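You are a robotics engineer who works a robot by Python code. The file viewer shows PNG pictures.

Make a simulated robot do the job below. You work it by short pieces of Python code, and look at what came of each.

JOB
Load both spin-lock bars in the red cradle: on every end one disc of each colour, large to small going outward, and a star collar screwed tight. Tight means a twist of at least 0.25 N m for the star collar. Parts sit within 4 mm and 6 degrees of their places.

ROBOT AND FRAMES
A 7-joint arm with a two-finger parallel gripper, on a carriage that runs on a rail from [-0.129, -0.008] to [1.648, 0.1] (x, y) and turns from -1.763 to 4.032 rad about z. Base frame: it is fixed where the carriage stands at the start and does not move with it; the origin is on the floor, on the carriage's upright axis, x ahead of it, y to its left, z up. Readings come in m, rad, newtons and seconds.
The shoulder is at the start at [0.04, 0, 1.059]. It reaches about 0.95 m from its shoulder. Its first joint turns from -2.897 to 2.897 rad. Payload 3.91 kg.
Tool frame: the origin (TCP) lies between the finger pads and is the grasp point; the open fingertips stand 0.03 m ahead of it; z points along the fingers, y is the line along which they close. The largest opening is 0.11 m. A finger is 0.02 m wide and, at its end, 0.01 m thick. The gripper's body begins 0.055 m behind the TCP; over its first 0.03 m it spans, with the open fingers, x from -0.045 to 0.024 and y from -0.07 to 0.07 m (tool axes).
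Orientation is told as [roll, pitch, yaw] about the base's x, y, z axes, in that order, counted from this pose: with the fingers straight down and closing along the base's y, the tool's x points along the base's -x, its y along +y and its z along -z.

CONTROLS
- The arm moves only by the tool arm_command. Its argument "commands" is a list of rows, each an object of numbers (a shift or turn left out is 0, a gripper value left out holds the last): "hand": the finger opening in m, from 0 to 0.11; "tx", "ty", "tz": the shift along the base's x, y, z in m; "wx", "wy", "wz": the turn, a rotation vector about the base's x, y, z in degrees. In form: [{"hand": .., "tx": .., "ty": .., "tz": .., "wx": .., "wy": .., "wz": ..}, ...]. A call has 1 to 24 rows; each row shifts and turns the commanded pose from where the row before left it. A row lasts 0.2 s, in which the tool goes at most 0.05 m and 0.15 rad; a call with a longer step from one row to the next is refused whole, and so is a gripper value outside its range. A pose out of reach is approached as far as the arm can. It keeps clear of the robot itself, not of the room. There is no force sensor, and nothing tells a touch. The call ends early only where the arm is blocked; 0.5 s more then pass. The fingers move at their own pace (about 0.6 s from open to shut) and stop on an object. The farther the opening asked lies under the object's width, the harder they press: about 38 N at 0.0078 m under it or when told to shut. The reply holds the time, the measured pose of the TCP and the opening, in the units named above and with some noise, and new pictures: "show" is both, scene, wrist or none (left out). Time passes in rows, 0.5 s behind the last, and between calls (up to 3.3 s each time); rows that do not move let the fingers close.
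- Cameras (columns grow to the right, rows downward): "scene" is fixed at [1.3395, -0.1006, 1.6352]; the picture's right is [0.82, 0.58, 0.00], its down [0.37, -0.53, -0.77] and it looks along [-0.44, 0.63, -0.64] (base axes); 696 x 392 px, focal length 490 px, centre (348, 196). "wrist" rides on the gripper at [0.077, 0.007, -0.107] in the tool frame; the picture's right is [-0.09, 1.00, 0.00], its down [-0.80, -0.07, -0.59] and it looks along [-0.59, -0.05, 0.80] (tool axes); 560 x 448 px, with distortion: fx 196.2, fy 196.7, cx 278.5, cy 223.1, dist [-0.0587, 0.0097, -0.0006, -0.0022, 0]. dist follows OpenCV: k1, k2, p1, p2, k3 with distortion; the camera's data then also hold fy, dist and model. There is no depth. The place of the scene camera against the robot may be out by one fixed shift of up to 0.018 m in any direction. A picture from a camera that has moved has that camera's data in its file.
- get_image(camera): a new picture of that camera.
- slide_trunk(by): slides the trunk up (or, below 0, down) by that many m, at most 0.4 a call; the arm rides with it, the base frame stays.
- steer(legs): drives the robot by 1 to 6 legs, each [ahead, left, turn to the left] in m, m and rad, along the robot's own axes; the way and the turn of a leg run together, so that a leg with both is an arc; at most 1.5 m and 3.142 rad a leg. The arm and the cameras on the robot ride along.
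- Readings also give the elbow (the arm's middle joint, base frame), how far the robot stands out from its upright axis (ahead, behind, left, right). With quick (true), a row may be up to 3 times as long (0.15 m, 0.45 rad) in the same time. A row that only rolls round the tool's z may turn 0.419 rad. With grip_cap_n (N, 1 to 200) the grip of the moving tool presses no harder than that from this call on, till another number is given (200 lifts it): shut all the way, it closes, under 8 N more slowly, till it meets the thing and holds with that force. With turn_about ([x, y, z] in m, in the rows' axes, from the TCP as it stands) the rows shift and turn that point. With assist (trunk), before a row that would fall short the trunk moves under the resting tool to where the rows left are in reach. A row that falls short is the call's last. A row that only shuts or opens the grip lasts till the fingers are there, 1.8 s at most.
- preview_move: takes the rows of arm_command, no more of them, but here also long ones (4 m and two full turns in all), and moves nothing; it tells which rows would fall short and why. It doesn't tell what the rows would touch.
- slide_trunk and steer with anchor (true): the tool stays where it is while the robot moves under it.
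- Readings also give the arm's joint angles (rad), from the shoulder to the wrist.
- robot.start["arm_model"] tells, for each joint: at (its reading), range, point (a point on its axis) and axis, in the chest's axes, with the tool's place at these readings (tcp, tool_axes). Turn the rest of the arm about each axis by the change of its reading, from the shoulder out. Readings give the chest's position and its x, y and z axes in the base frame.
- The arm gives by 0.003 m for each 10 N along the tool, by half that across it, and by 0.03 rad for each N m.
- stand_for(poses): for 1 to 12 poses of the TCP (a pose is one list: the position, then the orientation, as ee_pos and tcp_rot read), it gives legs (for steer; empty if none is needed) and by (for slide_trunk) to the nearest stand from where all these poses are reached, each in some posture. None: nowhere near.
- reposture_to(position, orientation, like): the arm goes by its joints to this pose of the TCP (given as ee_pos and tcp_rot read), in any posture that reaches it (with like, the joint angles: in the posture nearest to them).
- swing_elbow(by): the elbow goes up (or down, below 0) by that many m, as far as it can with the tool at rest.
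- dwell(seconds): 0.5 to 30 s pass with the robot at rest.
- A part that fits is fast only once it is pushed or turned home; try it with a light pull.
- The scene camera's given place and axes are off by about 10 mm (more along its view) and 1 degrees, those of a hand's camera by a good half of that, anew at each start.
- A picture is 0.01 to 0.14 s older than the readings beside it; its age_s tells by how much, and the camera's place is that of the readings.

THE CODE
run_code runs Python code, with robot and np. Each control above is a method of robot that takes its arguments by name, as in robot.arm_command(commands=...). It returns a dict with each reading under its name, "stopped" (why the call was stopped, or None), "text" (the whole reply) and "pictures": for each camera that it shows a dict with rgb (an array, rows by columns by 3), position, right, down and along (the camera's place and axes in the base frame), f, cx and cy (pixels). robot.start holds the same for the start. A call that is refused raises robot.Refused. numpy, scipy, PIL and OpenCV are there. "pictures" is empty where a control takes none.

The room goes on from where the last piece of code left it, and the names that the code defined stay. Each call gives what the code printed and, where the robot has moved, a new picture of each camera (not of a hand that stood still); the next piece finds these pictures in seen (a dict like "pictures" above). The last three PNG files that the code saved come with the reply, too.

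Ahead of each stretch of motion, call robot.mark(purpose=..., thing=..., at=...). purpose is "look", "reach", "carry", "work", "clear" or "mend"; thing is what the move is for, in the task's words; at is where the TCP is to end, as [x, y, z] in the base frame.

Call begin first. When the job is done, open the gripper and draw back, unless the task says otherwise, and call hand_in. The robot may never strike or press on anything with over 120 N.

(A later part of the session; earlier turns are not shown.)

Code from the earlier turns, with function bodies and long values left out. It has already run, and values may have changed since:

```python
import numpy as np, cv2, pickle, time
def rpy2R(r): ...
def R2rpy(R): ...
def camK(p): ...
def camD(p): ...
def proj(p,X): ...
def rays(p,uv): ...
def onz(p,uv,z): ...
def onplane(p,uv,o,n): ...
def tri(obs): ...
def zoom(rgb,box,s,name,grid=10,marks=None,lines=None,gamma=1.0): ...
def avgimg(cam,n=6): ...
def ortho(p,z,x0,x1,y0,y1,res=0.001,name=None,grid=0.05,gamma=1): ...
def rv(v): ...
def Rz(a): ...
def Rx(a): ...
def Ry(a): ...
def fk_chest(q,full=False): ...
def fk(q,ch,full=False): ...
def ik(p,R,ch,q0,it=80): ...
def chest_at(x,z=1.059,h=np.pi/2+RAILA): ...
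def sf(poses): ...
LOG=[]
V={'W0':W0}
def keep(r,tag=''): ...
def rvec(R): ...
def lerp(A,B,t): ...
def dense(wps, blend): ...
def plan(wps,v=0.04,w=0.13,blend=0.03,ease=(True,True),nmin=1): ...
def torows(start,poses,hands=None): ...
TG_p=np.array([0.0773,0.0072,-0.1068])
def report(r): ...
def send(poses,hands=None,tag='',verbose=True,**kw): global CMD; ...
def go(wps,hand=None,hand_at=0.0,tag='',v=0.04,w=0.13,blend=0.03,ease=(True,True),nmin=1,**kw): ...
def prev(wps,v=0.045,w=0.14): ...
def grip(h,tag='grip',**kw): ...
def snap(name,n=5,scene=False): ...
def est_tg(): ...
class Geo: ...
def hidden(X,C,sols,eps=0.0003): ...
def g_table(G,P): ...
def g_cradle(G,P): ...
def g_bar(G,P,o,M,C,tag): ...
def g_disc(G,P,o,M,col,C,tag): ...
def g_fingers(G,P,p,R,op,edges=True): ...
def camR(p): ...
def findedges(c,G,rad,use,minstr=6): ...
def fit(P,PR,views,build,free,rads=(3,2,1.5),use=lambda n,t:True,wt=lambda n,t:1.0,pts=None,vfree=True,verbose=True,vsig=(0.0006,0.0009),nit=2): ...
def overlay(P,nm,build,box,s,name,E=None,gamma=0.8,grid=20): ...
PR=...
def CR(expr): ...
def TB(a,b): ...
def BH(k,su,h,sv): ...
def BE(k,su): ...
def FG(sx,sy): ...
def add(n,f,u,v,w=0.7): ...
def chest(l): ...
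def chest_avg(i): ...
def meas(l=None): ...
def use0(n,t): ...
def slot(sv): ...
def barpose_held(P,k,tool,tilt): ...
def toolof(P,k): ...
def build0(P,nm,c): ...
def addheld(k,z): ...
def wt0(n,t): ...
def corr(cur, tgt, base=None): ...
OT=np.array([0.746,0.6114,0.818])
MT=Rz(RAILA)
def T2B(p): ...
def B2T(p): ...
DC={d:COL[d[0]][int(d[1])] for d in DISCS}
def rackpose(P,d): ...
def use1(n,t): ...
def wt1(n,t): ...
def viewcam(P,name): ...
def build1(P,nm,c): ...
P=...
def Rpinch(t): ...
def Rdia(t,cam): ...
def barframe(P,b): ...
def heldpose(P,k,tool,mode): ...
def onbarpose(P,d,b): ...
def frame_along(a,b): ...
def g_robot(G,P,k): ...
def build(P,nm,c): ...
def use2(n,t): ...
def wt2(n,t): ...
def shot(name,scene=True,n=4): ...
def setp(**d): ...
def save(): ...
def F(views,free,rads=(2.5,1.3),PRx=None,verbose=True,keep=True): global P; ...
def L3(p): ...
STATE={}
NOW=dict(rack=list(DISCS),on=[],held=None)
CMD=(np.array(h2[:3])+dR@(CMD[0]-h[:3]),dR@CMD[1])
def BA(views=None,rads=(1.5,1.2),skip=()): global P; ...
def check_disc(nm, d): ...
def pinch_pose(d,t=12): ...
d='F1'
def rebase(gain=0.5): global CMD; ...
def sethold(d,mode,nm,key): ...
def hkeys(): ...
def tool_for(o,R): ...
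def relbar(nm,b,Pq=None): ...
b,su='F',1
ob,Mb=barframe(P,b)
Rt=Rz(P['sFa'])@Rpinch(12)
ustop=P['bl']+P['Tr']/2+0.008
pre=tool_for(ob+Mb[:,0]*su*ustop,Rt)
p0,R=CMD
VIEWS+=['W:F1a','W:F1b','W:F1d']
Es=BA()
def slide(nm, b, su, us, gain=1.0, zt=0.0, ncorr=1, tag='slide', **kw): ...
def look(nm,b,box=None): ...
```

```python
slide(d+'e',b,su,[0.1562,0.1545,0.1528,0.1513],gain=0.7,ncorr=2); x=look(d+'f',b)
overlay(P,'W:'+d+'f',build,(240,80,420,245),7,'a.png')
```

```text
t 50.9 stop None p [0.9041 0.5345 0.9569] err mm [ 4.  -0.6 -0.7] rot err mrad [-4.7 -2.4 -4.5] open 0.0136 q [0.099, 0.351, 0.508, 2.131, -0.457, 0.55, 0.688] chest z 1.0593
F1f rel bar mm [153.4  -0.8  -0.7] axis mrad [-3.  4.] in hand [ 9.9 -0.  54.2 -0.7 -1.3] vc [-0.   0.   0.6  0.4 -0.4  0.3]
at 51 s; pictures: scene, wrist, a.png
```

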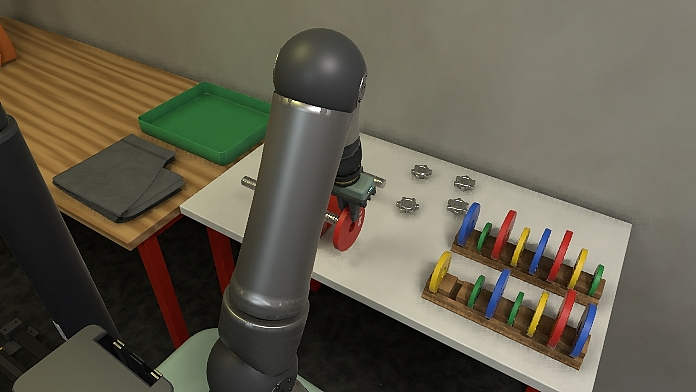

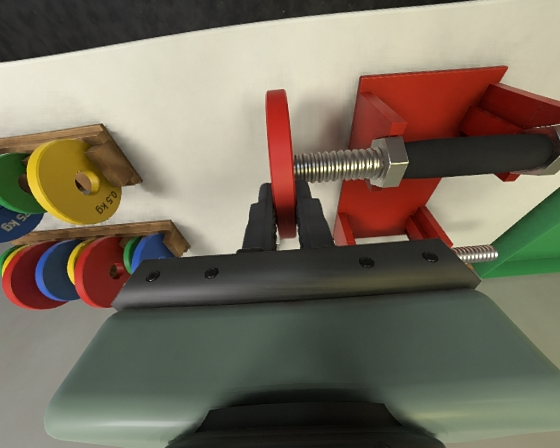

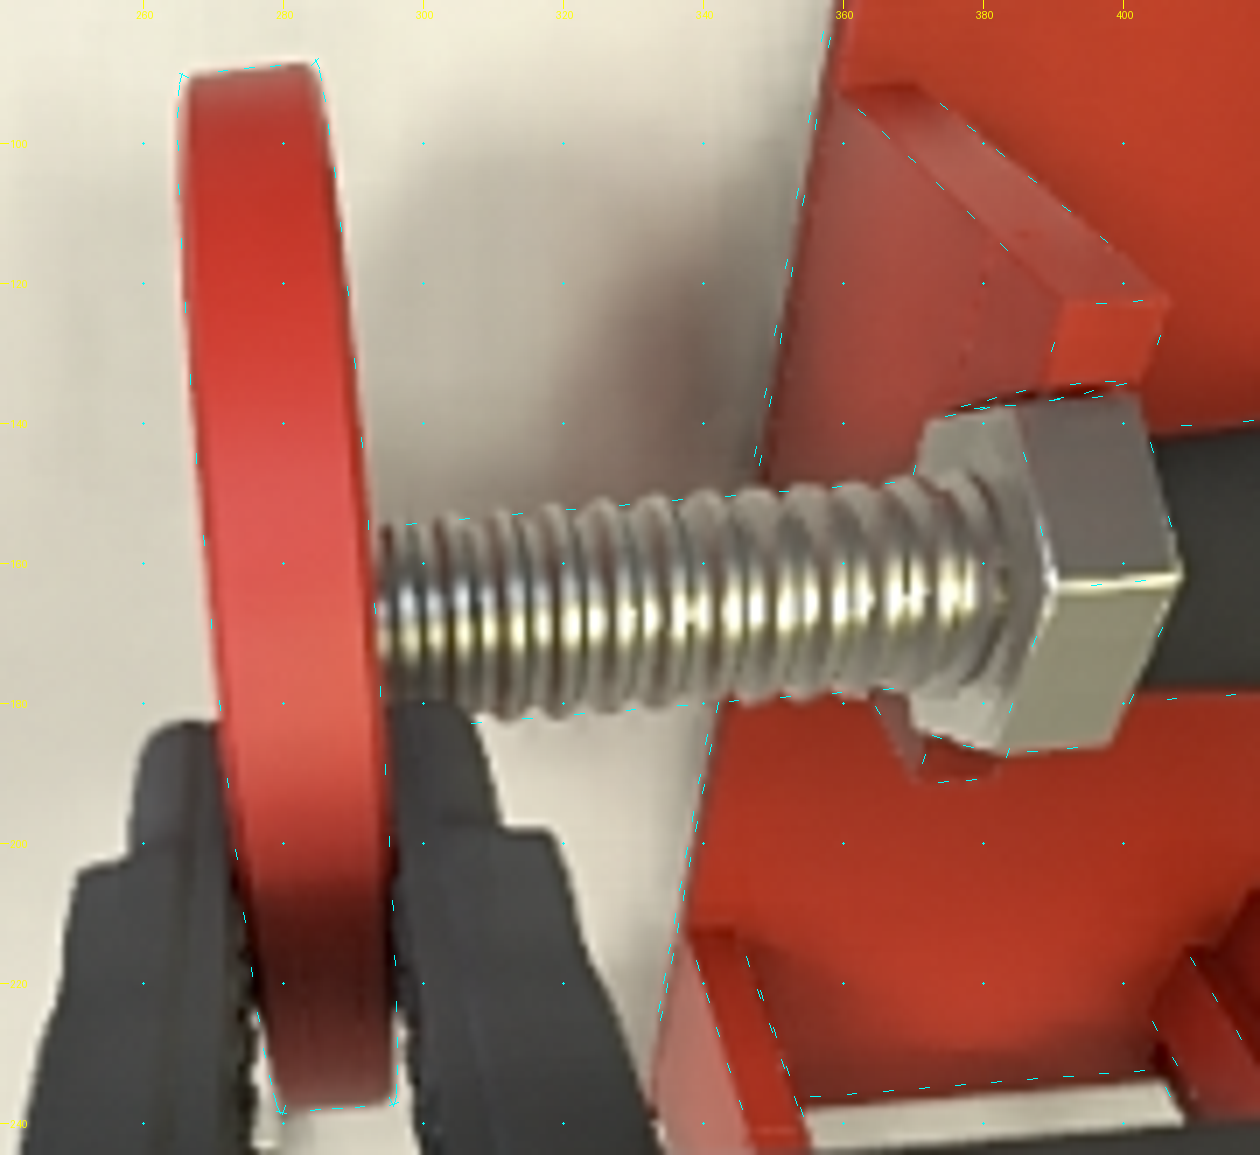

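```python
def barshift(nm,b):
    PR2=dict(PR); ks=['s'+b+k for k in 'uvzap']
    for k,sg in zip(ks,(0.003,0.001,0.001,0.01,0.01)): PR2[k]=(P[k],sg)
    P2,E=F(['W:'+nm],ks,PRx=PR2,verbose=False,keep=False); print(nm,'bar',np.round([P2[k]*1e3 for k in ks],2),'rel',np.round(relbar(nm,b,P2)[0]*1e3,1) if STATE[nm]['held'] else ''); return P2
for n in 'def': barshift(d+n,b)
for l in LOG[-4:]:
    print(l['t'],l['ee_pos'],l['tcp_rot'],l['cam']['position']-rpy2R(l['tcp_rot'])@TG_p,fk(np.array(l['joint angles']),chest_avg(len(LOG)-1))[0],l['cmd'][0],l['chest position'],l['elbow'])
```

```text
F1d bar [ 0.42  0.42 -0.05  2.08  1.58] rel [165.8   0.7   1.7]
F1e bar [ 0.26  0.62 -0.14  0.86  1.75] rel [157.2  -1.4  -0.6]
F1f bar [ 0.39  0.58 -0.33  3.16  2.26] rel [153.5  -1.1  -0.1]
45.5 [1.1598, 0.5589, 0.9436] [0.001, -0.207, 1.628] [1.1589 0.5614 0.9431] [1.1589 0.5601 0.9441] [1.1592 0.5596 0.9442] [1.0471, 0.0637, 1.0588] [1.1422, 0.2579, 1.3974]
48.9 [0.9168, 0.5368, 0.9591] [0.0, -0.204, 1.631] [0.9159 0.5369 0.9593] [0.9161 0.536  0.9592] [0.9143 0.5357 0.9584] [1.047, 0.0642, 1.0592] [1.0538, 0.2637, 1.4049]
49.8 [0.9075, 0.535, 0.9577] [0.001, -0.206, 1.631] [0.9075 0.5353 0.9572] [0.9085 0.5342 0.957 ] [0.9058 0.5344 0.9569] [1.0469, 0.0641, 1.0592] [1.046, 0.2656, 1.4052]
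50.9 [0.9043, 0.5341, 0.9568] [0.0, -0.206, 1.631] [0.9044 0.5358 0.9575] [0.9033 0.5337 0.9565] [0.9001 0.5351 0.9576] [1.0471, 0.0641, 1.0593] [1.0464, 0.2656, 1.4044]
at 51 s; pictures: none, as the robot has not moved
```

```python
slide(d+'f',b,su,[0.152,0.1502,0.1484],gain=0.6,ncorr=1); x=look(d+'g',b); barshift(d+'g',b);
```

```text
t 51.7 stop None p [0.8966 0.5349 0.9578] err mm [ 1.5 -0.3 -0.2] rot err mrad [-3.3 -0.  -1.7] open 0.0136 q [0.084, 0.354, 0.51, 2.122, -0.459, 0.555, 0.7] chest z 1.0592
F1g rel bar mm [145.7  -0.   -0.2] axis mrad [-1.  1.] in hand [ 9.9 -0.  54.2 -0.3 -1.8] vc [-0.1 -0.2  0.1  0.  -0.3 -0.9]
F1g bar [ 0.55  0.61 -0.27  0.77  0.49] rel [145.7  -0.    0. ]
at 52 s; pictures: scene, wrist
```

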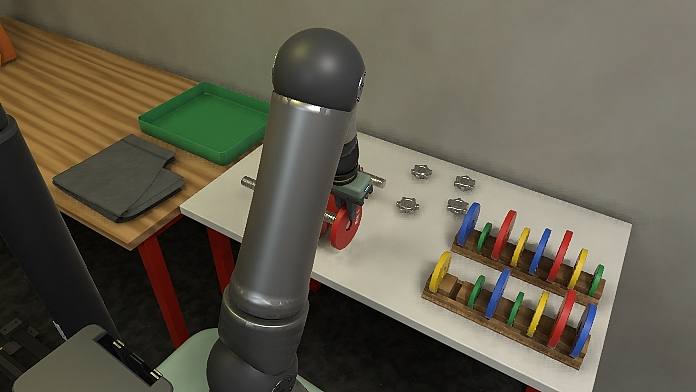

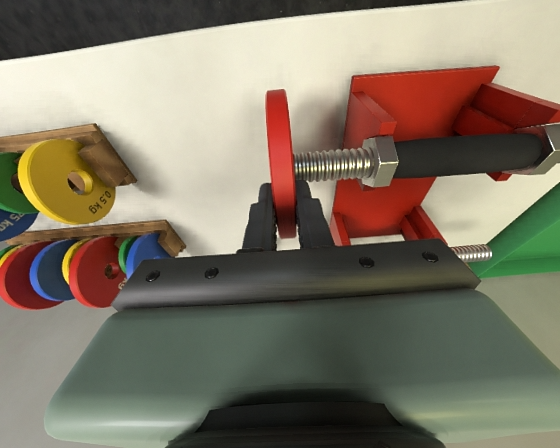

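```python
slide(d+'g',b,su,[0.140,0.130,0.119,0.108,0.098,0.090,0.0845,0.0815,0.0805],gain=0.5); x=look(d+'h',b); barshift(d+'h',b)
overlay(P,'W:'+d+'h',build,(220,60,420,255),6,'a.png')
```

```text
t 53.8 stop None p [0.8318 0.5306 0.9576] err mm [ 1.7 -0.5 -0.5] rot err mrad [-4.4 -0.8 -3. ] open 0.0136 q [-0.087, 0.401, 0.489, 2.047, -0.499, 0.607, 0.864] chest z 1.0592
F1h rel bar mm [81.  -0.6  0.1] axis mrad [-2.  2.] in hand [ 9.9  0.1 54.1 -0.5 -1.5] vc [ 0.3 -0.6  0.6  0.5  0.1 -0.4]
F1h bar [ 0.39  0.64 -0.21  2.42  0.89] rel [81.  -0.9  0.3]
at 54 s; pictures: scene, wrist, a.png
```

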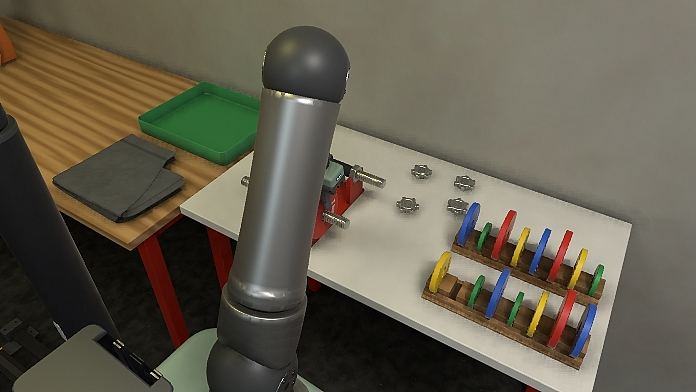

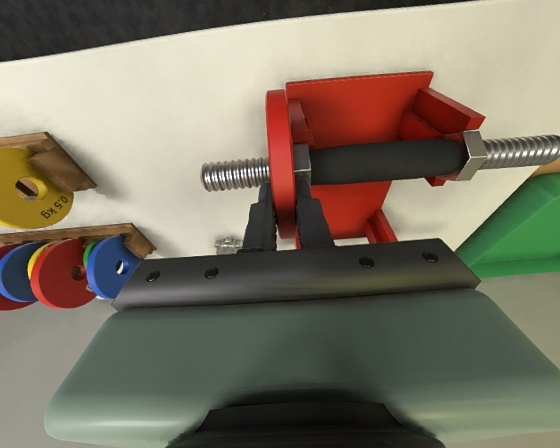

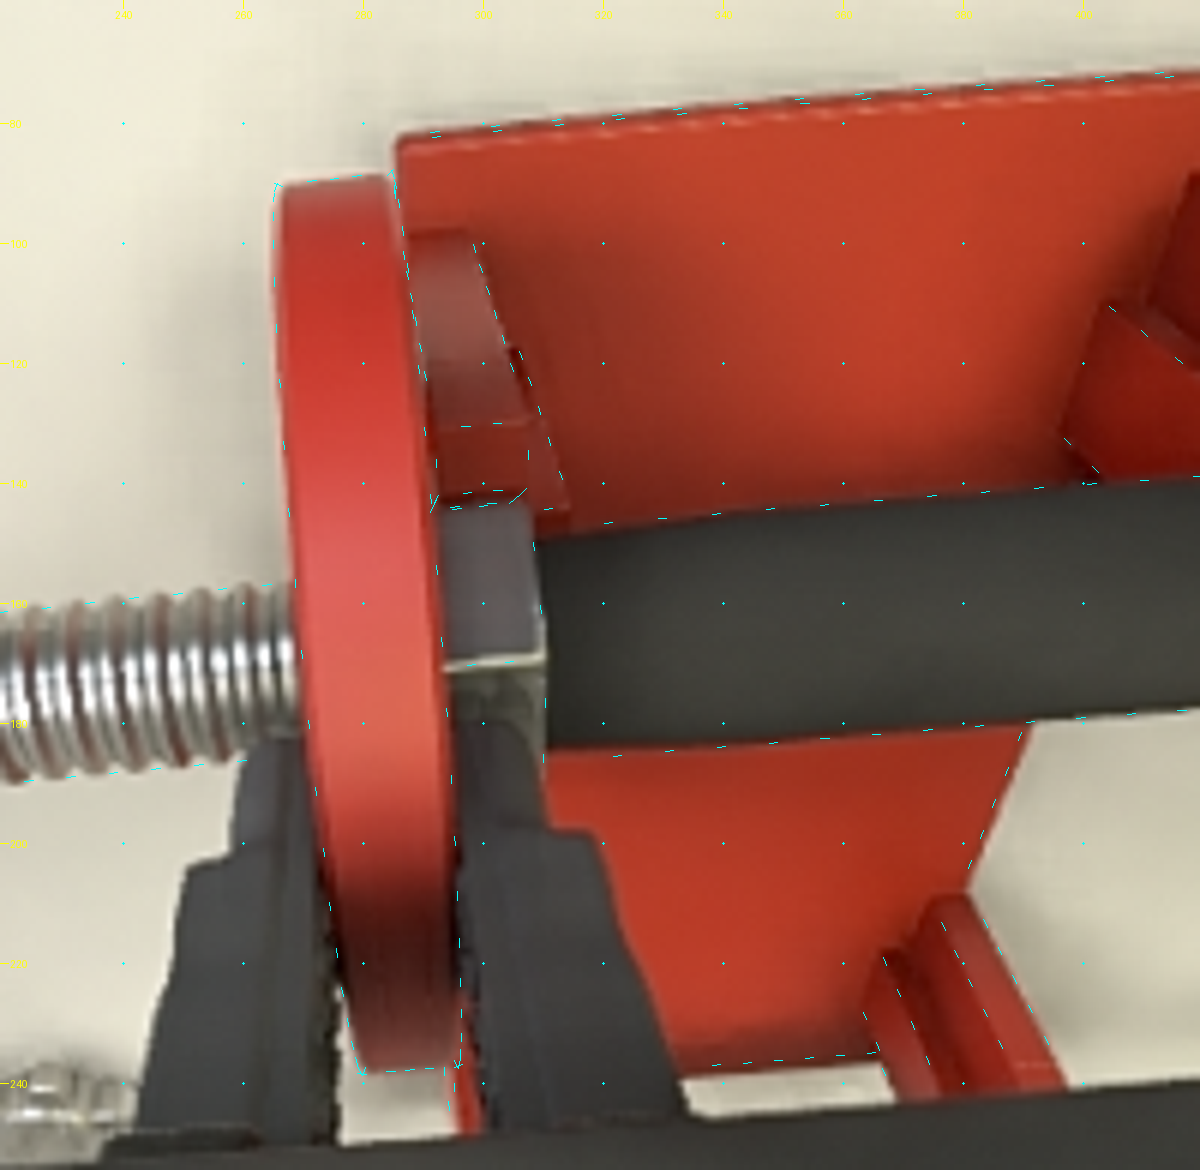

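```python
CN={'r':'red','b':'blue','y':'yellow','g':'green'}
def endname(b,su): return '%s end of the %s bar'%('right' if su>0 else 'left','front' if b=='F' else 'back')
def putdown(d,b,x):
    setp(**{d+'w':(x[0],0.002),d+'wv':(0,0.0003),d+'wz':(-0.001,0.0004),d+'wp':(0,0.02),d+'wa':(0,0.02)})
    NOW['on'].append((d,b)); NOW['held']=None
def descend_pinch(d):
    g,R=pinch_pose(d); shot(d+'a',scene=False)
    assert check_disc(d+'a',d)
    rebase(0.4); go([(g,R)],v=0.014); shot(d+'b',scene=False); assert check_disc(d+'b',d)
    tp,tR=toolof(P,d+'b'); x=tR.T@(rackpose(P,d)[0]-tp); print('disc in tool',x); assert abs(x[1])<0.003
def release_pinch_to(d0,b,su,x,d,via=()):
    robot.mark(purpose='clear',thing='red disc on the '+endname(b,su),at=L3(CMD[0]+[0,0,0.05]))
    grip(0.03); putdown(d0,b,x)
    g,R=pinch_pose(d); robot.mark(purpose='reach',thing='red disc in the rack',at=L3(g))
    p0,R0_=CMD
    go([(p0+[0,0,0.07],R0_),(g+[0,0,0.085]-R[:,2]*0.01,R),(g-R[:,2]*0.043,R)],v=[0.03,0.045,0.02],blend=[0.025,0.03])
    descend_pinch(d)
release_pinch_to('F1','F',1,x,'K2'); save()
```

```text
t 54.7 stop None p [0.8315 0.5309 0.958 ] err mm [ 1.5 -0.1 -0.1] rot err mrad [-1.6 -0.7  2.6] open 0.0302 q [-0.086, 0.401, 0.489, 2.046, -0.501, 0.604, 0.859] chest z 1.0593
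t 58.3 stop None p [1.1921 0.7112 0.9884] err mm [ 1.7 -0.5  0.8] rot err mrad [-1.5  1.9  7.3] open 0.0302 q [0.569, 0.679, 0.463, 1.48, -0.3, 0.853, -0.11] chest z 1.0585
check K2a K2 shift [ 0.3  0.  -2.5  0.9] edges found 0.95 of 56 view corr [ 0.1 -0.6  0.2 -0.1 -0.4 -1.2]
t 59.7 stop None p [1.1919 0.7209 0.947 ] err mm [2.1 0.4 1.5] rot err mrad [-1.8 -0.8 -3.4] open 0.0302 q [0.538, 0.75, 0.429, 1.473, -0.323, 0.787, -0.086] chest z 1.0585
check K2b K2 shift [-0.3 -0.1  4.8  9.9] edges found 0.96 of 54 view corr [ 0.3 -0.5 -0.5  0.2 -0.1  0. ]
disc in tool [0.0086 0.0024 0.0571]
at 60 s; pictures: scene, wrist
```

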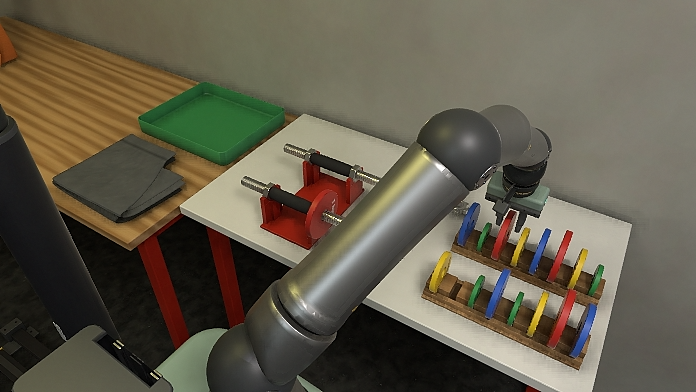

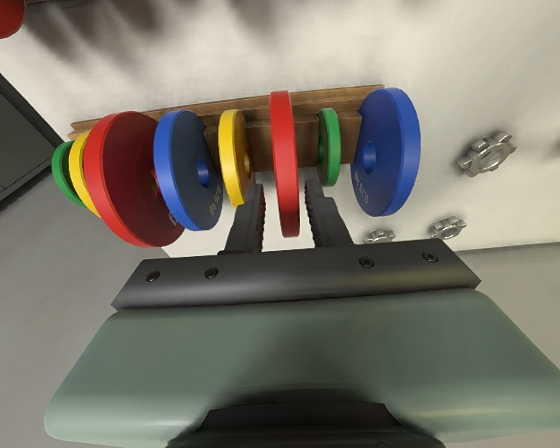

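```python
lib6=r'''
def sdist(X,sol):
    o,M,poly,u0,u1=sol; e=np.roll(poly,-1,0)-poly
    if np.sum(poly[:,0]*np.roll(poly[:,1],-1)-poly[:,1]*np.roll(poly[:,0],-1))<0: e=-e
    n=np.stack([e[:,1],-e[:,0]],1); n/=np.linalg.norm(n,axis=1,keepdims=True)+1e-12
    Xl=(X-o)@M; a=(Xl[:,1:]@n.T-np.sum(n*poly,1)).max(1); b=np.maximum(Xl[:,0]-u1,u0-Xl[:,0])
    return np.where((a>0)&(b>0),np.hypot(a,b),np.maximum(a,b))
def boxpts(x0,x1,y0,y1,z0,z1,h=0.008):
    g=[np.linspace(a,b,max(2,int(abs(b-a)/h)+2)) for a,b in((x0,x1),(y0,y1),(z0,z1))]; X=np.stack(np.meshgrid(*g,indexing='ij'),-1)
    m=np.zeros(X.shape[:3],bool); m[[0,-1]]=1; m[:,[0,-1]]=1; m[:,:,[0,-1]]=1; return X[m]
def handpts(op):
    D={}
    D['finger']=np.concatenate([boxpts(-.01,.01,s*op/2,s*(op/2+.01),.009,.03,.005) for s in(-1,1)]+[boxpts(-.0105,.0105,s*op/2,s*(op/2+.016),-.055,.009) for s in(-1,1)])
    D['body']=np.concatenate([boxpts(-.026,.026,-.07,.07,-.125,-.055,.012),boxpts(-.046,-.02,-.02,.02,-.11,-.055,.012)])
    D['cam']=boxpts(.05,.105,-.02,.025,-.145,-.092,.012)
    a=np.arange(14)*2*np.pi/14; D['wrist']=np.concatenate([np.stack([r*np.cos(a),r*np.sin(a),0*a+z],1) for z,r in((-.13,.047),(-.16,.05),(-.18,.06),(-.205,.065),(-.235,.055),(-.26,.03))])
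    return D
def obstacles(skip=()):
    O={}
    def put(n,f):
        if n in skip: return
        G=Geo(); f(G); O[n]=G.sol
    C=np.array([0,0,5.])
    put('cradle',lambda G:g_cradle(G,P))
    for b in 'FB': put('bar'+b,lambda G:g_bar(G,P,*barframe(P,b),C,'b'))
    for d in NOW['rack']: put(d,lambda G:g_disc(G,P,*rackpose(P,d),DC[d],C,'d'))
    for d,b in NOW['on']: put(d,lambda G:g_disc(G,P,*onbarpose(P,d,b),DC[d],C,'d'))
    def rk(G):
        for r in 'FK':
            G.box(OT,MT,0.35,0.672,P['v'+r]-0.042,P['v'+r]+0.042,0,RACKH[0])
            for i in range(9): G.box(OT,MT,0.35+0.04*i-(0.012 if i else 0),0.35+0.04*i+(0.012 if i<8 else 0),P['v'+r]-RACKH[2],P['v'+r]+RACKH[2],0,RACKH[1])
    put('rack',rk); put('table',lambda G:G.box(OT,MT,-0.3,0.7,-0.18,0.38,-0.03,0)); put('wall',lambda G:G.box(OT,MT,-1,1,0.385,0.5,-0.5,1))
    put('lefttable',lambda G:G.box(OT,MT,-1,-0.31,-0.33,0.38,-0.05,0.022))
    for n,c in COLLARS.items(): put(n,lambda G:G.cyl(c,np.array([[0,1,0],[0,0,1],[1,0,0.]]),0.033,-0.012,0.012))
    return O
RACKH=[0.017,0.036,0.031]
def clearance(wps,op,skip=(),held=True,blend=0.03,trim=(0,0),thr=0.012,start=None,extrapts=None):
    D=dense([start or CMD]+list(wps),blend)[::3]; H=handpts(op)
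    if held and NOW['held']:
        d,mode,key=NOW['held']; o,M=heldpose(P,key,(np.zeros(3),np.eye(3)),mode); a=np.arange(40)*np.pi/20
        H['disc']=np.concatenate([o+M[:,0]*s*P['T'+DC[d]]/2+P['R'+DC[d]]*(np.cos(a)[:,None]*M[:,1]+np.sin(a)[:,None]*M[:,2]) for s in(-1,1)])
    if extrapts is not None: H['part']=extrapts
    O=obstacles(skip); out=[]; n=len(wps)
    D=[q for q in D if trim[0]<=q[2]<=n-trim[1]]
    for hn,X in H.items():
        W=np.concatenate([X@q[1].T+q[0] for q in D]); t=np.repeat([q[2] for q in D],len(X))
        for on,sols in O.items():
            best=(1,0)
            for s in sols:
                r=np.abs(s[2]).max()*1.5+max(abs(s[3]),abs(s[4]))+0.03; m=np.linalg.norm(W-s[0],axis=1)<r
                if m.any():
                    dd=sdist(W[m],s); i=dd.argmin()
                    if dd[i]<best[0]: best=(dd[i],t[m][i])
            if best[0]<thr: out.append((round(float(best[0])*1e3,1),hn,on,round(float(best[1]),2)))
    return sorted(out)
'''
open('lib6.py','w').write(lib6); exec(lib6)
cs=viewcam(P,'S:S0'); COLLARS={'n%d'%i:c for i,c in enumerate(onz(cs,[(421.5,171),(464,182),(407,204),(457,205)],P['zt']+0.011))}; print(COLLARS,[B2T(c) for c in COLLARS.values()])
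def pinch_and_carry(d,b,su,lift=0.125):
    tp,tR=toolof(P,d+'b'); x=tR.T@(rackpose(P,d)[0]-tp)
    send([(CMD[0]+CMD[1][:,1]*x[1]*(0.8 if abs(x[1])>0.001 else 0),CMD[1])],[0.0],'grip')
    if LOG[-1]['opening']>0.0155: grip(0.0)
    assert 0.012<LOG[-1]['opening']<0.0155
    shot(d+'c',scene=False); F(['W:'+d+'c'],[],verbose=False); sethold(d,'pinch',d+'c','h'+d)
    ob,Mb=barframe(P,b); Rt=Rz(P['s'+b+'a'])@Rpinch(12); pre=tool_for(ob+Mb[:,0]*su*(0.148+0.007+0.008),Rt)
    robot.mark(purpose='carry',thing='red disc onto the '+endname(b,su),at=L3(tool_for(ob+Mb[:,0]*su*0.081,Rt)[0]))
    p0,R=CMD; top=p0+[0,0,lift]
    if su>0:
        m=B2T(top); m[0]=0.31; m[1]=0.5*(m[1]+B2T(pre[0])[1]); W=[(top,R),(T2B(m),R),(pre[0]+Mb[:,0]*0.035,Rt),pre]; v=[0.03,0.04,0.04,0.011]; bl=[0.02,0.04,0.02]
    else:
        m=B2T(pre[0]); m[0]-=0.028; m[2]=B2T(pre[0])[2]+0.135; m2=B2T(pre[0]); m2[0]-=0.025
        W=[(top,R),(T2B(m),Rt),(T2B(m2),Rt),pre]; v=[0.03,0.047,0.035,0.01]; bl=[0.02,0.05,0.015]
    cl=clearance(W,0.014,blend=bl,trim=(0.4,0.0)); print('clearance',cl); assert not cl or cl[0][0]>5
    go(W,v=v,blend=bl); return look(d+'d',b)
x=pinch_and_carry('K2','B',1)
```

```text
{'n0': array([0.8974, 0.899 , 0.829 ]), 'n1': array([1.0141, 0.9228, 0.829 ]), 'n2': array([0.9344, 0.753 , 0.829 ]), 'n3': array([1.0399, 0.8244, 0.829 ])} [array([0.1685, 0.2779, 0.011 ]), array([0.2865, 0.2945, 0.011 ]), array([0.1967, 0.1299, 0.011 ]), array([0.3062, 0.1948, 0.011 ])]
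t 60.2 stop None p [1.1902 0.7207 0.9464] err mm [2.3 0.2 0.9] rot err mrad [-0.6 -2.4 -3. ] open 0.0133 q [0.532, 0.749, 0.426, 1.477, -0.325, 0.784, -0.08] chest z 1.0596
held [0.0087 0.0007 0.057 ]
clearance [(6.1, 'disc', 'n2', 3.57)]
t 64.0 stop None p [0.9058 0.7045 0.9609] err mm [ 2.5  0.2 -0. ] rot err mrad [-2.4 -2.6 -3.3] open 0.0133 q [0.033, 0.682, 0.398, 1.539, -0.41, 0.792, 0.464] chest z 1.0605
K2d rel bar mm [165.4   0.1  -0.4] axis mrad [-5.  3.] in hand [ 8.8 -0.  57.  -0.6 -0.3] vc [-0.3  0.2 -0.2  0.1 -0.  -0.9]
at 64 s; pictures: scene, wrist
```

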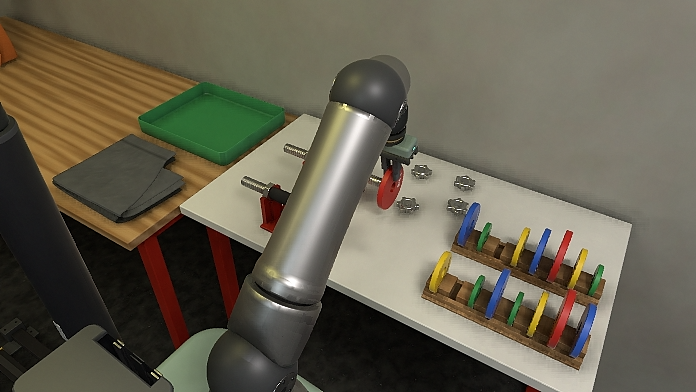

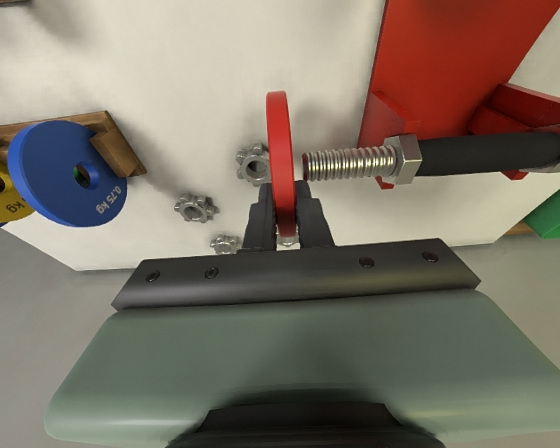

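```python
CMD=(CMD[0]+[0.002,0,0],rv([-0.002,-0.001,-0.002])@CMD[1])
def adopt_bar(nm,b,sg=(0.0005,0.0004,0.0002,0.003,0.001)):
    PR2=dict(PR); ks=['s'+b+k for k in 'uvzap']
    for k,s_ in zip(ks,sg): PR2[k]=(P[k],s_)
    F(['W:'+nm],ks+hkeys(),PRx=PR2,verbose=False); x=relbar(nm,b)[0]; print('bar',b,np.round([P[k]*1e3 for k in ks],2),'rel',np.round(x*1e3,1)); return x
def steps(u0,u1,v,last=(0.0012,0.003,0.006),first=()):
    # positions from u0 down to u1, easing out
    L=u0-u1; tail=[]; 
    for s_ in last:
        if sum(tail)+s_<L*0.6 and s_<v: tail.append(s_)
    head=[s_ for s_ in first if s_<v]; rest=L-sum(tail)-sum(head); n=max(1,int(np.ceil(rest/v)))
    return list(u0-np.cumsum(head+[rest/n]*n+tail[::-1]))
def insert(d,b,su,home,T,nm='d'):
    TIP=0.148+T/2; x=relbar(d+nm,b)[0]; nm=d+nm; k=0
    while np.hypot(x[1],x[2])>0.9e-3 and su*x[0]>TIP+0.004:
        k+=1; slide(nm,b,su,steps(su*x[0],TIP+0.003,0.003,last=(0.0015,)),gain=0.75,ncorr=2); nm=d+'e%d'%k; x=look(nm,b)
    assert np.hypot(x[1],x[2])<1.9e-3
    tgt=TIP-0.0055; u0=P['s'+b+'u']
    slide(nm,b,su,steps(su*x[0],tgt,0.0032,last=(0.002,)),gain=0.7,ncorr=1); nm=d+'f'; x=look(nm,b); P2=barshift(nm,b)
    if su*x[0]>tgt+0.0025 or abs(P2['s'+b+'u']-u0)>0.0008: print('NOT SURE IT ENTERED'); return None
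    slide(nm,b,su,steps(su*x[0],home,0.012,first=(0.006,)),gain=0.5,ncorr=2); nm=d+'h'; x=look(nm,b); barshift(nm,b); save()
    return x
adopt_bar('K2d','B'); x=insert('K2','B',1,0.0806,0.014)
```

```text
bar B [ 0.3   0.03  0.04  5.94 -0.22] rel [165.4   0.4  -0.3]
t 65.7 stop None p [0.8881 0.7039 0.9606] err mm [-1.4  1.  -0.5] rot err mrad [-0.1 -2.  -1.4] open 0.0133 q [-0.002, 0.689, 0.393, 1.525, -0.414, 0.801, 0.492] chest z 1.0605
K2f rel bar mm [148.    0.3  -0. ] axis mrad [-2.  3.] in hand [ 8.8  0.  57.1 -0.8 -1. ] vc [ 0.1 -0.4  0.4 -0.   0.4 -0.6]
K2f bar [-0.21  0.4  -0.7   5.26  0.58] rel [148.4   0.1   0.8]
t 68.4 stop None p [0.8217 0.6983 0.9623] err mm [-0.7  0.1  1.2] rot err mrad [ 0.3 -2.7 -1.5] open 0.0133 q [-0.117, 0.728, 0.401, 1.454, -0.45, 0.848, 0.614] chest z 1.0605
K2h rel bar mm [81.3 -0.6  1.3] axis mrad [-3.  3.] in hand [ 8.8  0.1 56.6  0.1  0.9] vc [ 0.1 -0.2 -0.5 -0.2  0.6 -0.4]
K2h bar [ 0.25  0.09 -0.21  2.69  0.93] rel [81.4 -0.4  1.5]
at 68 s; pictures: scene, wrist
```

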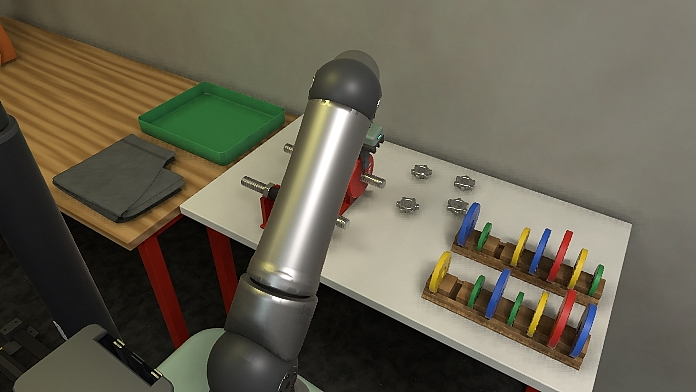

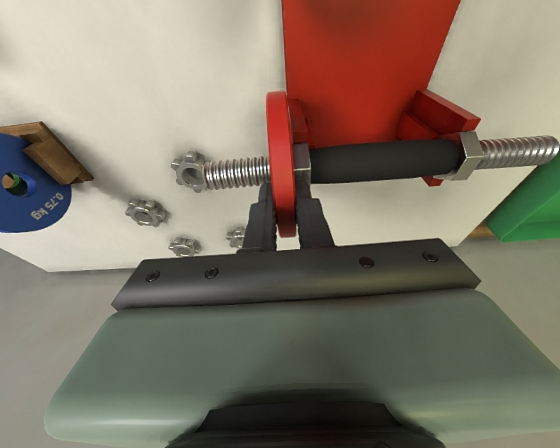

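```python
release_pinch_to('K2','B',1,x,'K5'); x=pinch_and_carry('K5','B',-1); adopt_bar('K5d','B')
overlay(P,'W:K5d',build,(0,0,400,270),3.6,'a.png')
```

```text
t 69.4 stop None p [0.8217 0.6983 0.9631] err mm [-0.6  0.1  2.1] rot err mrad [ 0.4 -2.9 -1.9] open 0.0305 q [-0.119, 0.73, 0.4, 1.45, -0.45, 0.852, 0.613] chest z 1.0606
t 73.3 stop None p [1.3093 0.7191 0.9886] err mm [-0.5  0.4  1. ] rot err mrad [-1.4 -3.6  4.6] open 0.0305 q [0.689, 0.799, 0.438, 1.253, -0.269, 0.962, -0.328] chest z 1.0601
check K5a K5 shift [0.1 0.2 1.9 0.1] edges found 0.98 of 58 view corr [-0.6 -0.4  0.1  0.1 -0.2 -1.2]
t 74.5 stop None p [1.3094 0.7271 0.9466] err mm [ 0.1 -0.6  1. ] rot err mrad [ 2.6 -0.2 -1.2] open 0.0305 q [0.672, 0.862, 0.417, 1.255, -0.279, 0.892, -0.318] chest z 1.0601
check K5b K5 shift [ 0.1 -0.1  1.8 -1.1] edges found 0.96 of 54 view corr [ 0.1 -0.6  0.2 -0.  -0.4 -1.4]
disc in tool [0.008  0.0002 0.0575]
t 75.1 stop None p [1.3092 0.7268 0.9464] err mm [-0.1 -0.8  0.8] rot err mrad [ 2.1 -0.1 -1. ] open 0.0134 q [0.672, 0.862, 0.417, 1.257, -0.279, 0.892, -0.318] chest z 1.0601
held [0.008  0.0001 0.0576]
clearance []
t 79.9 stop None p [0.5755 0.6792 1.0866] err mm [ 22.8  -0.5 100.4] rot err mrad [2.7 1.1 1.6] open 0.0135 q [-0.661, 1.175, 0.555, 0.204, -0.66, 1.627, 0.691] chest z 1.0597
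t 81.2 stop None p [0.6001 0.6814 1.063 ] err mm [ 21.9   0.2 101.8] rot err mrad [2.2 1.2 1.4] open 0.0135 q [-0.497, 1.004, 0.588, 0.677, -0.639, 1.4, 0.806] chest z 1.0595
K5d rel bar mm [-141.6   -1.8  101.7] axis mrad [ 2. -0.] in hand [ 8.1 -0.  57.3 -0.9 -1.5] vc [-0.4  0.  -0.3  0.   0.3  0.1]
bar B [ 0.3  -0.08  0.06  2.52 -0.48] rel [-141.5   -2.3  101.7]
at 81 s; pictures: scene, wrist, a.png
```

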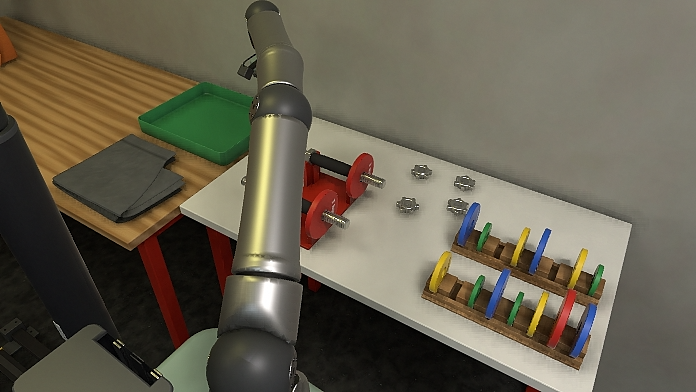

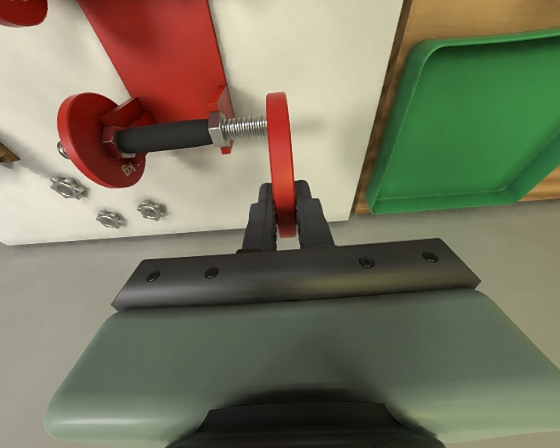

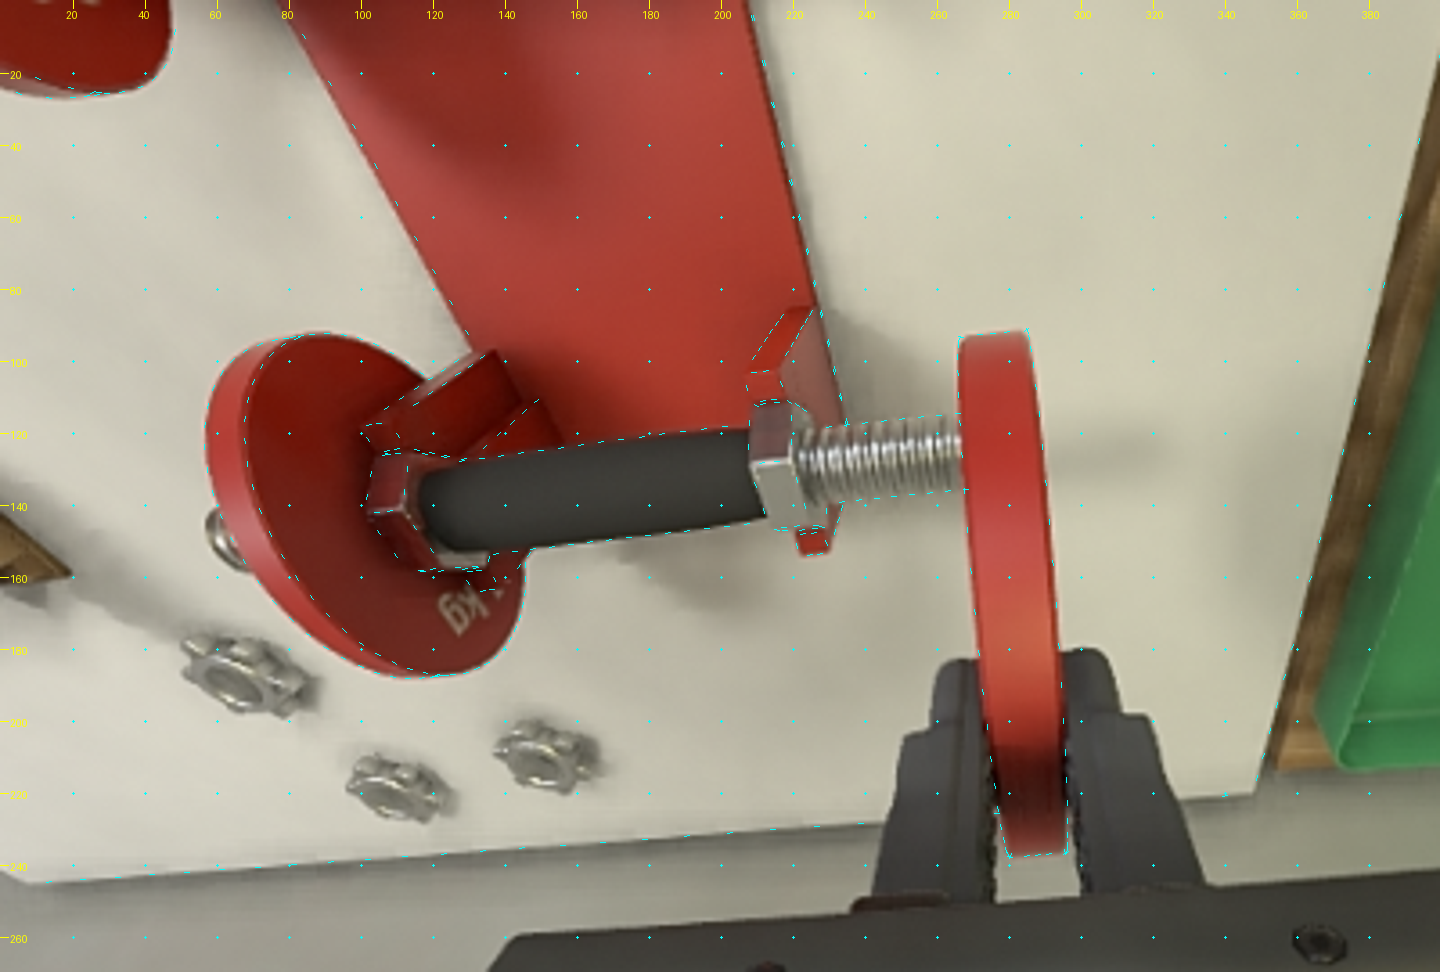

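```python
print(LOG[-2]['text'][:700]); print([k for k in LOG[-2] if k not in LOG[-1]])
def send(poses,hands=None,tag='',verbose=True,tol=0.007,**kw):
    global CMD
    for k in range(0,len(poses),24):
        ps=poses[k:k+24]; rows=torows(CMD,ps,None if hands is None else hands[k:k+24])
        r=robot.arm_command(commands=rows,**kw); CMD=(ps[-1][0].copy(),ps[-1][1].copy()); keep(r,tag); LOG[-1]['cmd']=CMD
        if verbose: report(r)
        m=meas(); short=[k for k in r if k not in LOG[3] and k!='pictures']
        if r['stopped'] or short or np.linalg.norm(m[0]-CMD[0])>tol or 'short' in r['text']:
            print(r['text']); raise RuntimeError('stopped or short: %s %s'%(r['stopped'],short))
    return r
def reach_of(poses):
    h=chest_avg(len(LOG)-1); sh=h[:3]+0.04*np.array([np.cos(h[3]),np.sin(h[3]),0])
    return np.array([np.linalg.norm(q[0]-0.205*q[1][:,2]-sh) for q in poses])
def go(wps,hand=None,hand_at=0.0,tag='',v=0.04,w=0.13,blend=0.03,ease=(True,True),nmin=1,rmax=0.733,**kw):
    Pl=plan([CMD]+list(wps),v,w,blend,ease,nmin); hands=None
    rr=reach_of(Pl); assert rr.max()<rmax,('reach',rr.max())
    sub=Pl if len(Pl)<=24 else [Pl[i] for i in np.unique(np.round(np.linspace(0,len(Pl)-1,24)).astype(int))]
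    t=robot.preview_move(commands=torows(CMD,sub))['text']; assert t.startswith('every row is in reach'),t
    if len(Pl)>24: print('rows',len(Pl))
    if hand is not None: hands=[hand if q[2]>=hand_at else None for q in Pl]
    return send(Pl,hands,tag,**kw)
CMD=meas()
b,su='B',-1; ob,Mb=barframe(P,b); Rt=Rz(P['sBa'])@Rpinch(12); pre=tool_for(ob+Mb[:,0]*su*0.163,Rt)
W=[(pre[0]+Mb@[-0.012,0,0.075],Rt),(pre[0]+Mb@[-0.012,0,0],Rt),pre]; bl=[0.02,0.01]
print(clearance(W,0.014,blend=bl))
go(W,v=[0.025,0.025,0.007],blend=bl); x=look('K5d',b); adopt_bar('K5d','B')
```

```text
t: 79.9
ee_pos: [0.5758, 0.6791, 1.0866]
tcp_rot: [0.002, -0.211, 1.64]
opening: 0.0135
joint angles: [-0.661, 1.175, 0.555, 0.204, -0.66, 1.627, 0.691]
elbow: [0.8061, 0.3748, 1.1764]
out of reach, approached as far as the arm can: row 21 (row 21: the arm is stretched; short by 0.01 m and 0.0 rad)
joints allow a turn about the tool's z of: [2.269, -3.665]
trunk travel left (down, up): [-0.505, 0.085]
robot x, y, heading: [1.0469, 0.0618, 1.578]
stands out: [0.651, 0.209, 1.393, 0.817]
chest position: [1.0474, 0.0645, 1.0597]
chest axes: [[-0.0068, 1.0, -0.0004], [-1.0, -0.0068, -0.0002], [-0.0002, 0.0004, 1.0]]
['out of reach, approached as far as the arm can']
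[]
Traceback (most recent call last):
  File "code48", line 28, in <module>
    go(W,v=[0.025,0.025,0.007],blend=bl); x=look('K5d',b); adopt_bar('K5d','B')
    ~~^^^^^^^^^^^^^^^^^^^^^^^^^^^^^^^^^^
  File "code48", line 18, in go
    rr=reach_of(Pl); assert rr.max()<rmax,('reach',rr.max())
                            ^^^^^^^^^^^^^
AssertionError: ('reach', np.float64(0.7350579378390126))
at 81 s; pictures: none, as the robot has not moved
```

```python
W=[(pre[0]+Mb@[-0.007,0,0.06],Rt),(pre[0]+Mb@[-0.008,0,0],Rt),pre]; bl=[0.015,0.007]
print(clearance(W,0.014,blend=bl))
go(W,v=[0.025,0.022,0.005],blend=bl,rmax=0.735); x=look('K5d',b); adopt_bar('K5d','B')
```

```text
[(7.7, 'disc', 'barB', 0.71)]
t 83.9 stop None p [0.5791 0.682  0.9616] err mm [1.  0.2 0.7] rot err mrad [ 0.5  1.9 -2.5] open 0.0135 q [-0.522, 1.105, 0.538, 0.756, -0.649, 1.23, 0.878] chest z 1.0594
K5d rel bar mm [-162.5   -0.4   -0.1] axis mrad [-2. -3.] in hand [ 8.  -0.  57.2 -0.4 -0.7] vc [-0.4 -0.6 -0.9  0.   0.7  0. ]
bar B [ 0.49 -0.13  0.17  0.69 -1.16] rel [-162.7   -0.6   -0.1]
at 84 s; pictures: scene, wrist
```

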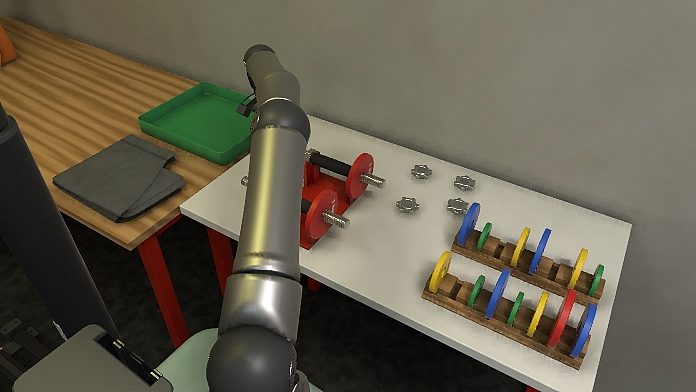

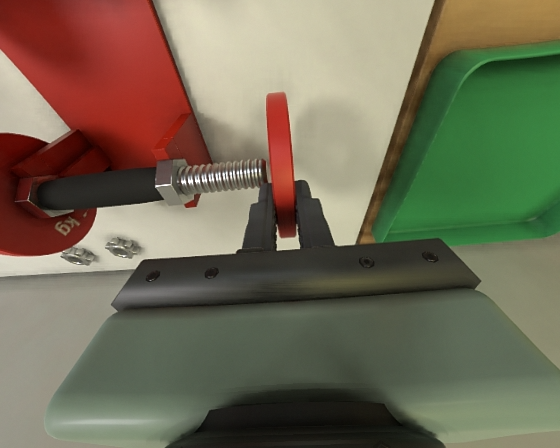

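```python
x=insert('K5','B',-1,0.0806,0.014)
```

```text
t 85.4 stop None p [0.5927 0.6834 0.9611] err mm [1.4 0.4 0.1] rot err mrad [ 0.5  2.1 -3.1] open 0.0135 q [-0.489, 1.073, 0.538, 0.824, -0.644, 1.199, 0.881] chest z 1.0594
K5f rel bar mm [-149.2    0.4    0.5] axis mrad [-1. -3.] in hand [ 8.  -0.  57.2 -0.7 -0.8] vc [-0.6 -0.2  0.2  0.1  0.2  0.4]
K5f bar [ 0.6  -0.04 -0.45 -4.72 -9.2 ] rel [-149.4   -0.6    2.2]
t 87.5 stop None p [0.6601 0.6875 0.9623] err mm [0.3 0.4 1.5] rot err mrad [ 0.6  5.  -2. ] open 0.0135 q [-0.328, 0.944, 0.569, 1.101, -0.653, 1.077, 0.88] chest z 1.0569
K5h rel bar mm [-81.   -0.1   1.1] axis mrad [ 1. -5.] in hand [ 8.1 -0.  57.1 -0.4 -1.3] vc [ 0.3 -0.5 -0.4  0.  -0.   0.3]
K5h bar [  0.48   0.74  -0.66 -11.81 -12.99] rel [-81.2  -1.9   2.8]
at 87 s; pictures: scene, wrist
```

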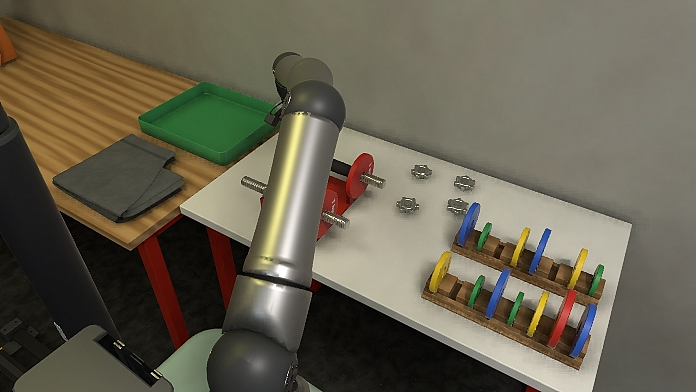

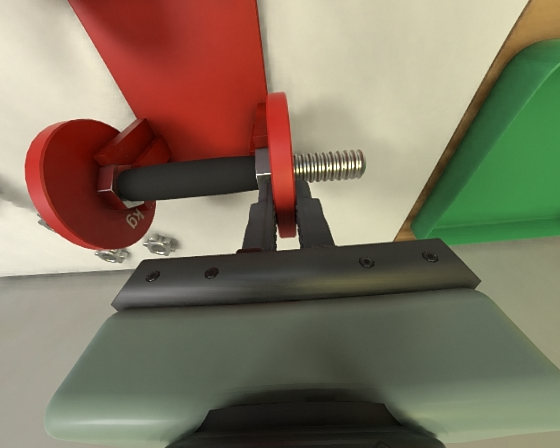

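```python
def onkeys(nm): return [d+k for d,b in STATE[nm]['on'] for k in ('w','wv','wz','wp','wa')]
def barshift(nm,b):
    PR2=dict(PR); ks=['s'+b+k for k in 'uvzap']
    for k,sg in zip(ks,(0.003,0.001,0.001,0.01,0.01)): PR2[k]=(P[k],sg)
    P2,E=F(['W:'+nm],ks+onkeys(nm),PRx=PR2,verbose=False,keep=False); print(nm,'bar',np.round([P2[k]*1e3 for k in ks],2),'rel',np.round(relbar(nm,b,P2)[0]*1e3,1) if STATE[nm]['held'] else '',{d:np.round([P2[d+k]*1e3 for k in ('w','wv','wz','wp','wa')],1) for d,bb in STATE[nm]['on'] if bb==b}); return P2
def adopt_bar(nm,b,sg=(0.0005,0.0004,0.0002,0.003,0.001)):
    PR2=dict(PR); ks=['s'+b+k for k in 'uvzap']
    for k,s_ in zip(ks,sg): PR2[k]=(P[k],s_)
    F(['W:'+nm],ks+hkeys()+onkeys(nm),PRx=PR2,verbose=False); x=relbar(nm,b)[0]; print('bar',b,np.round([P[k]*1e3 for k in ks],2),'rel',np.round(x*1e3,1)); return x
def look(nm,b,box=None):
    shot(nm,scene=False); F(['W:'+nm],hkeys()+onkeys(nm),verbose=False); x,ax=relbar(nm,b); k=NOW['held'][2]
    print(nm,'rel bar mm',np.round(x*1e3,1),'axis mrad',np.round(ax[1:]*1e3,0),'in hand',np.round([P[k+j]*1e3 for j in '012ab'],1),'vc',np.round([P['v_%s_%d'%(nm,i)]*1e3 for i in range(6)],1))
    return x
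for n in ('K5d','K5f','K5h'): P2=barshift(n,'B')
overlay(P2,'W:K5h',build,(0,60,400,270),3.7,'a.png')
```

```text
K5d bar [ 0.09  0.07  0.04  1.16 -2.34] rel [-162.3   -0.8    0.6] {'K2': array([82.6, -0. , -0.9,  5.8, -8.1])}
K5f bar [-0.13 -0.11 -0.36  1.55 -0.79] rel [-148.6    0.4    0.9] {'K2': array([82.9, -0.1, -0.8,  6.4, -4.2])}
K5h bar [ 0.05  0.24  0.01 -4.71 -2.07] rel [-80.8  -0.8   1.2] {'K2': array([ 81.9,  -0.1,  -0.8, -15. , -10.9])}
at 87 s; pictures: a.png
```

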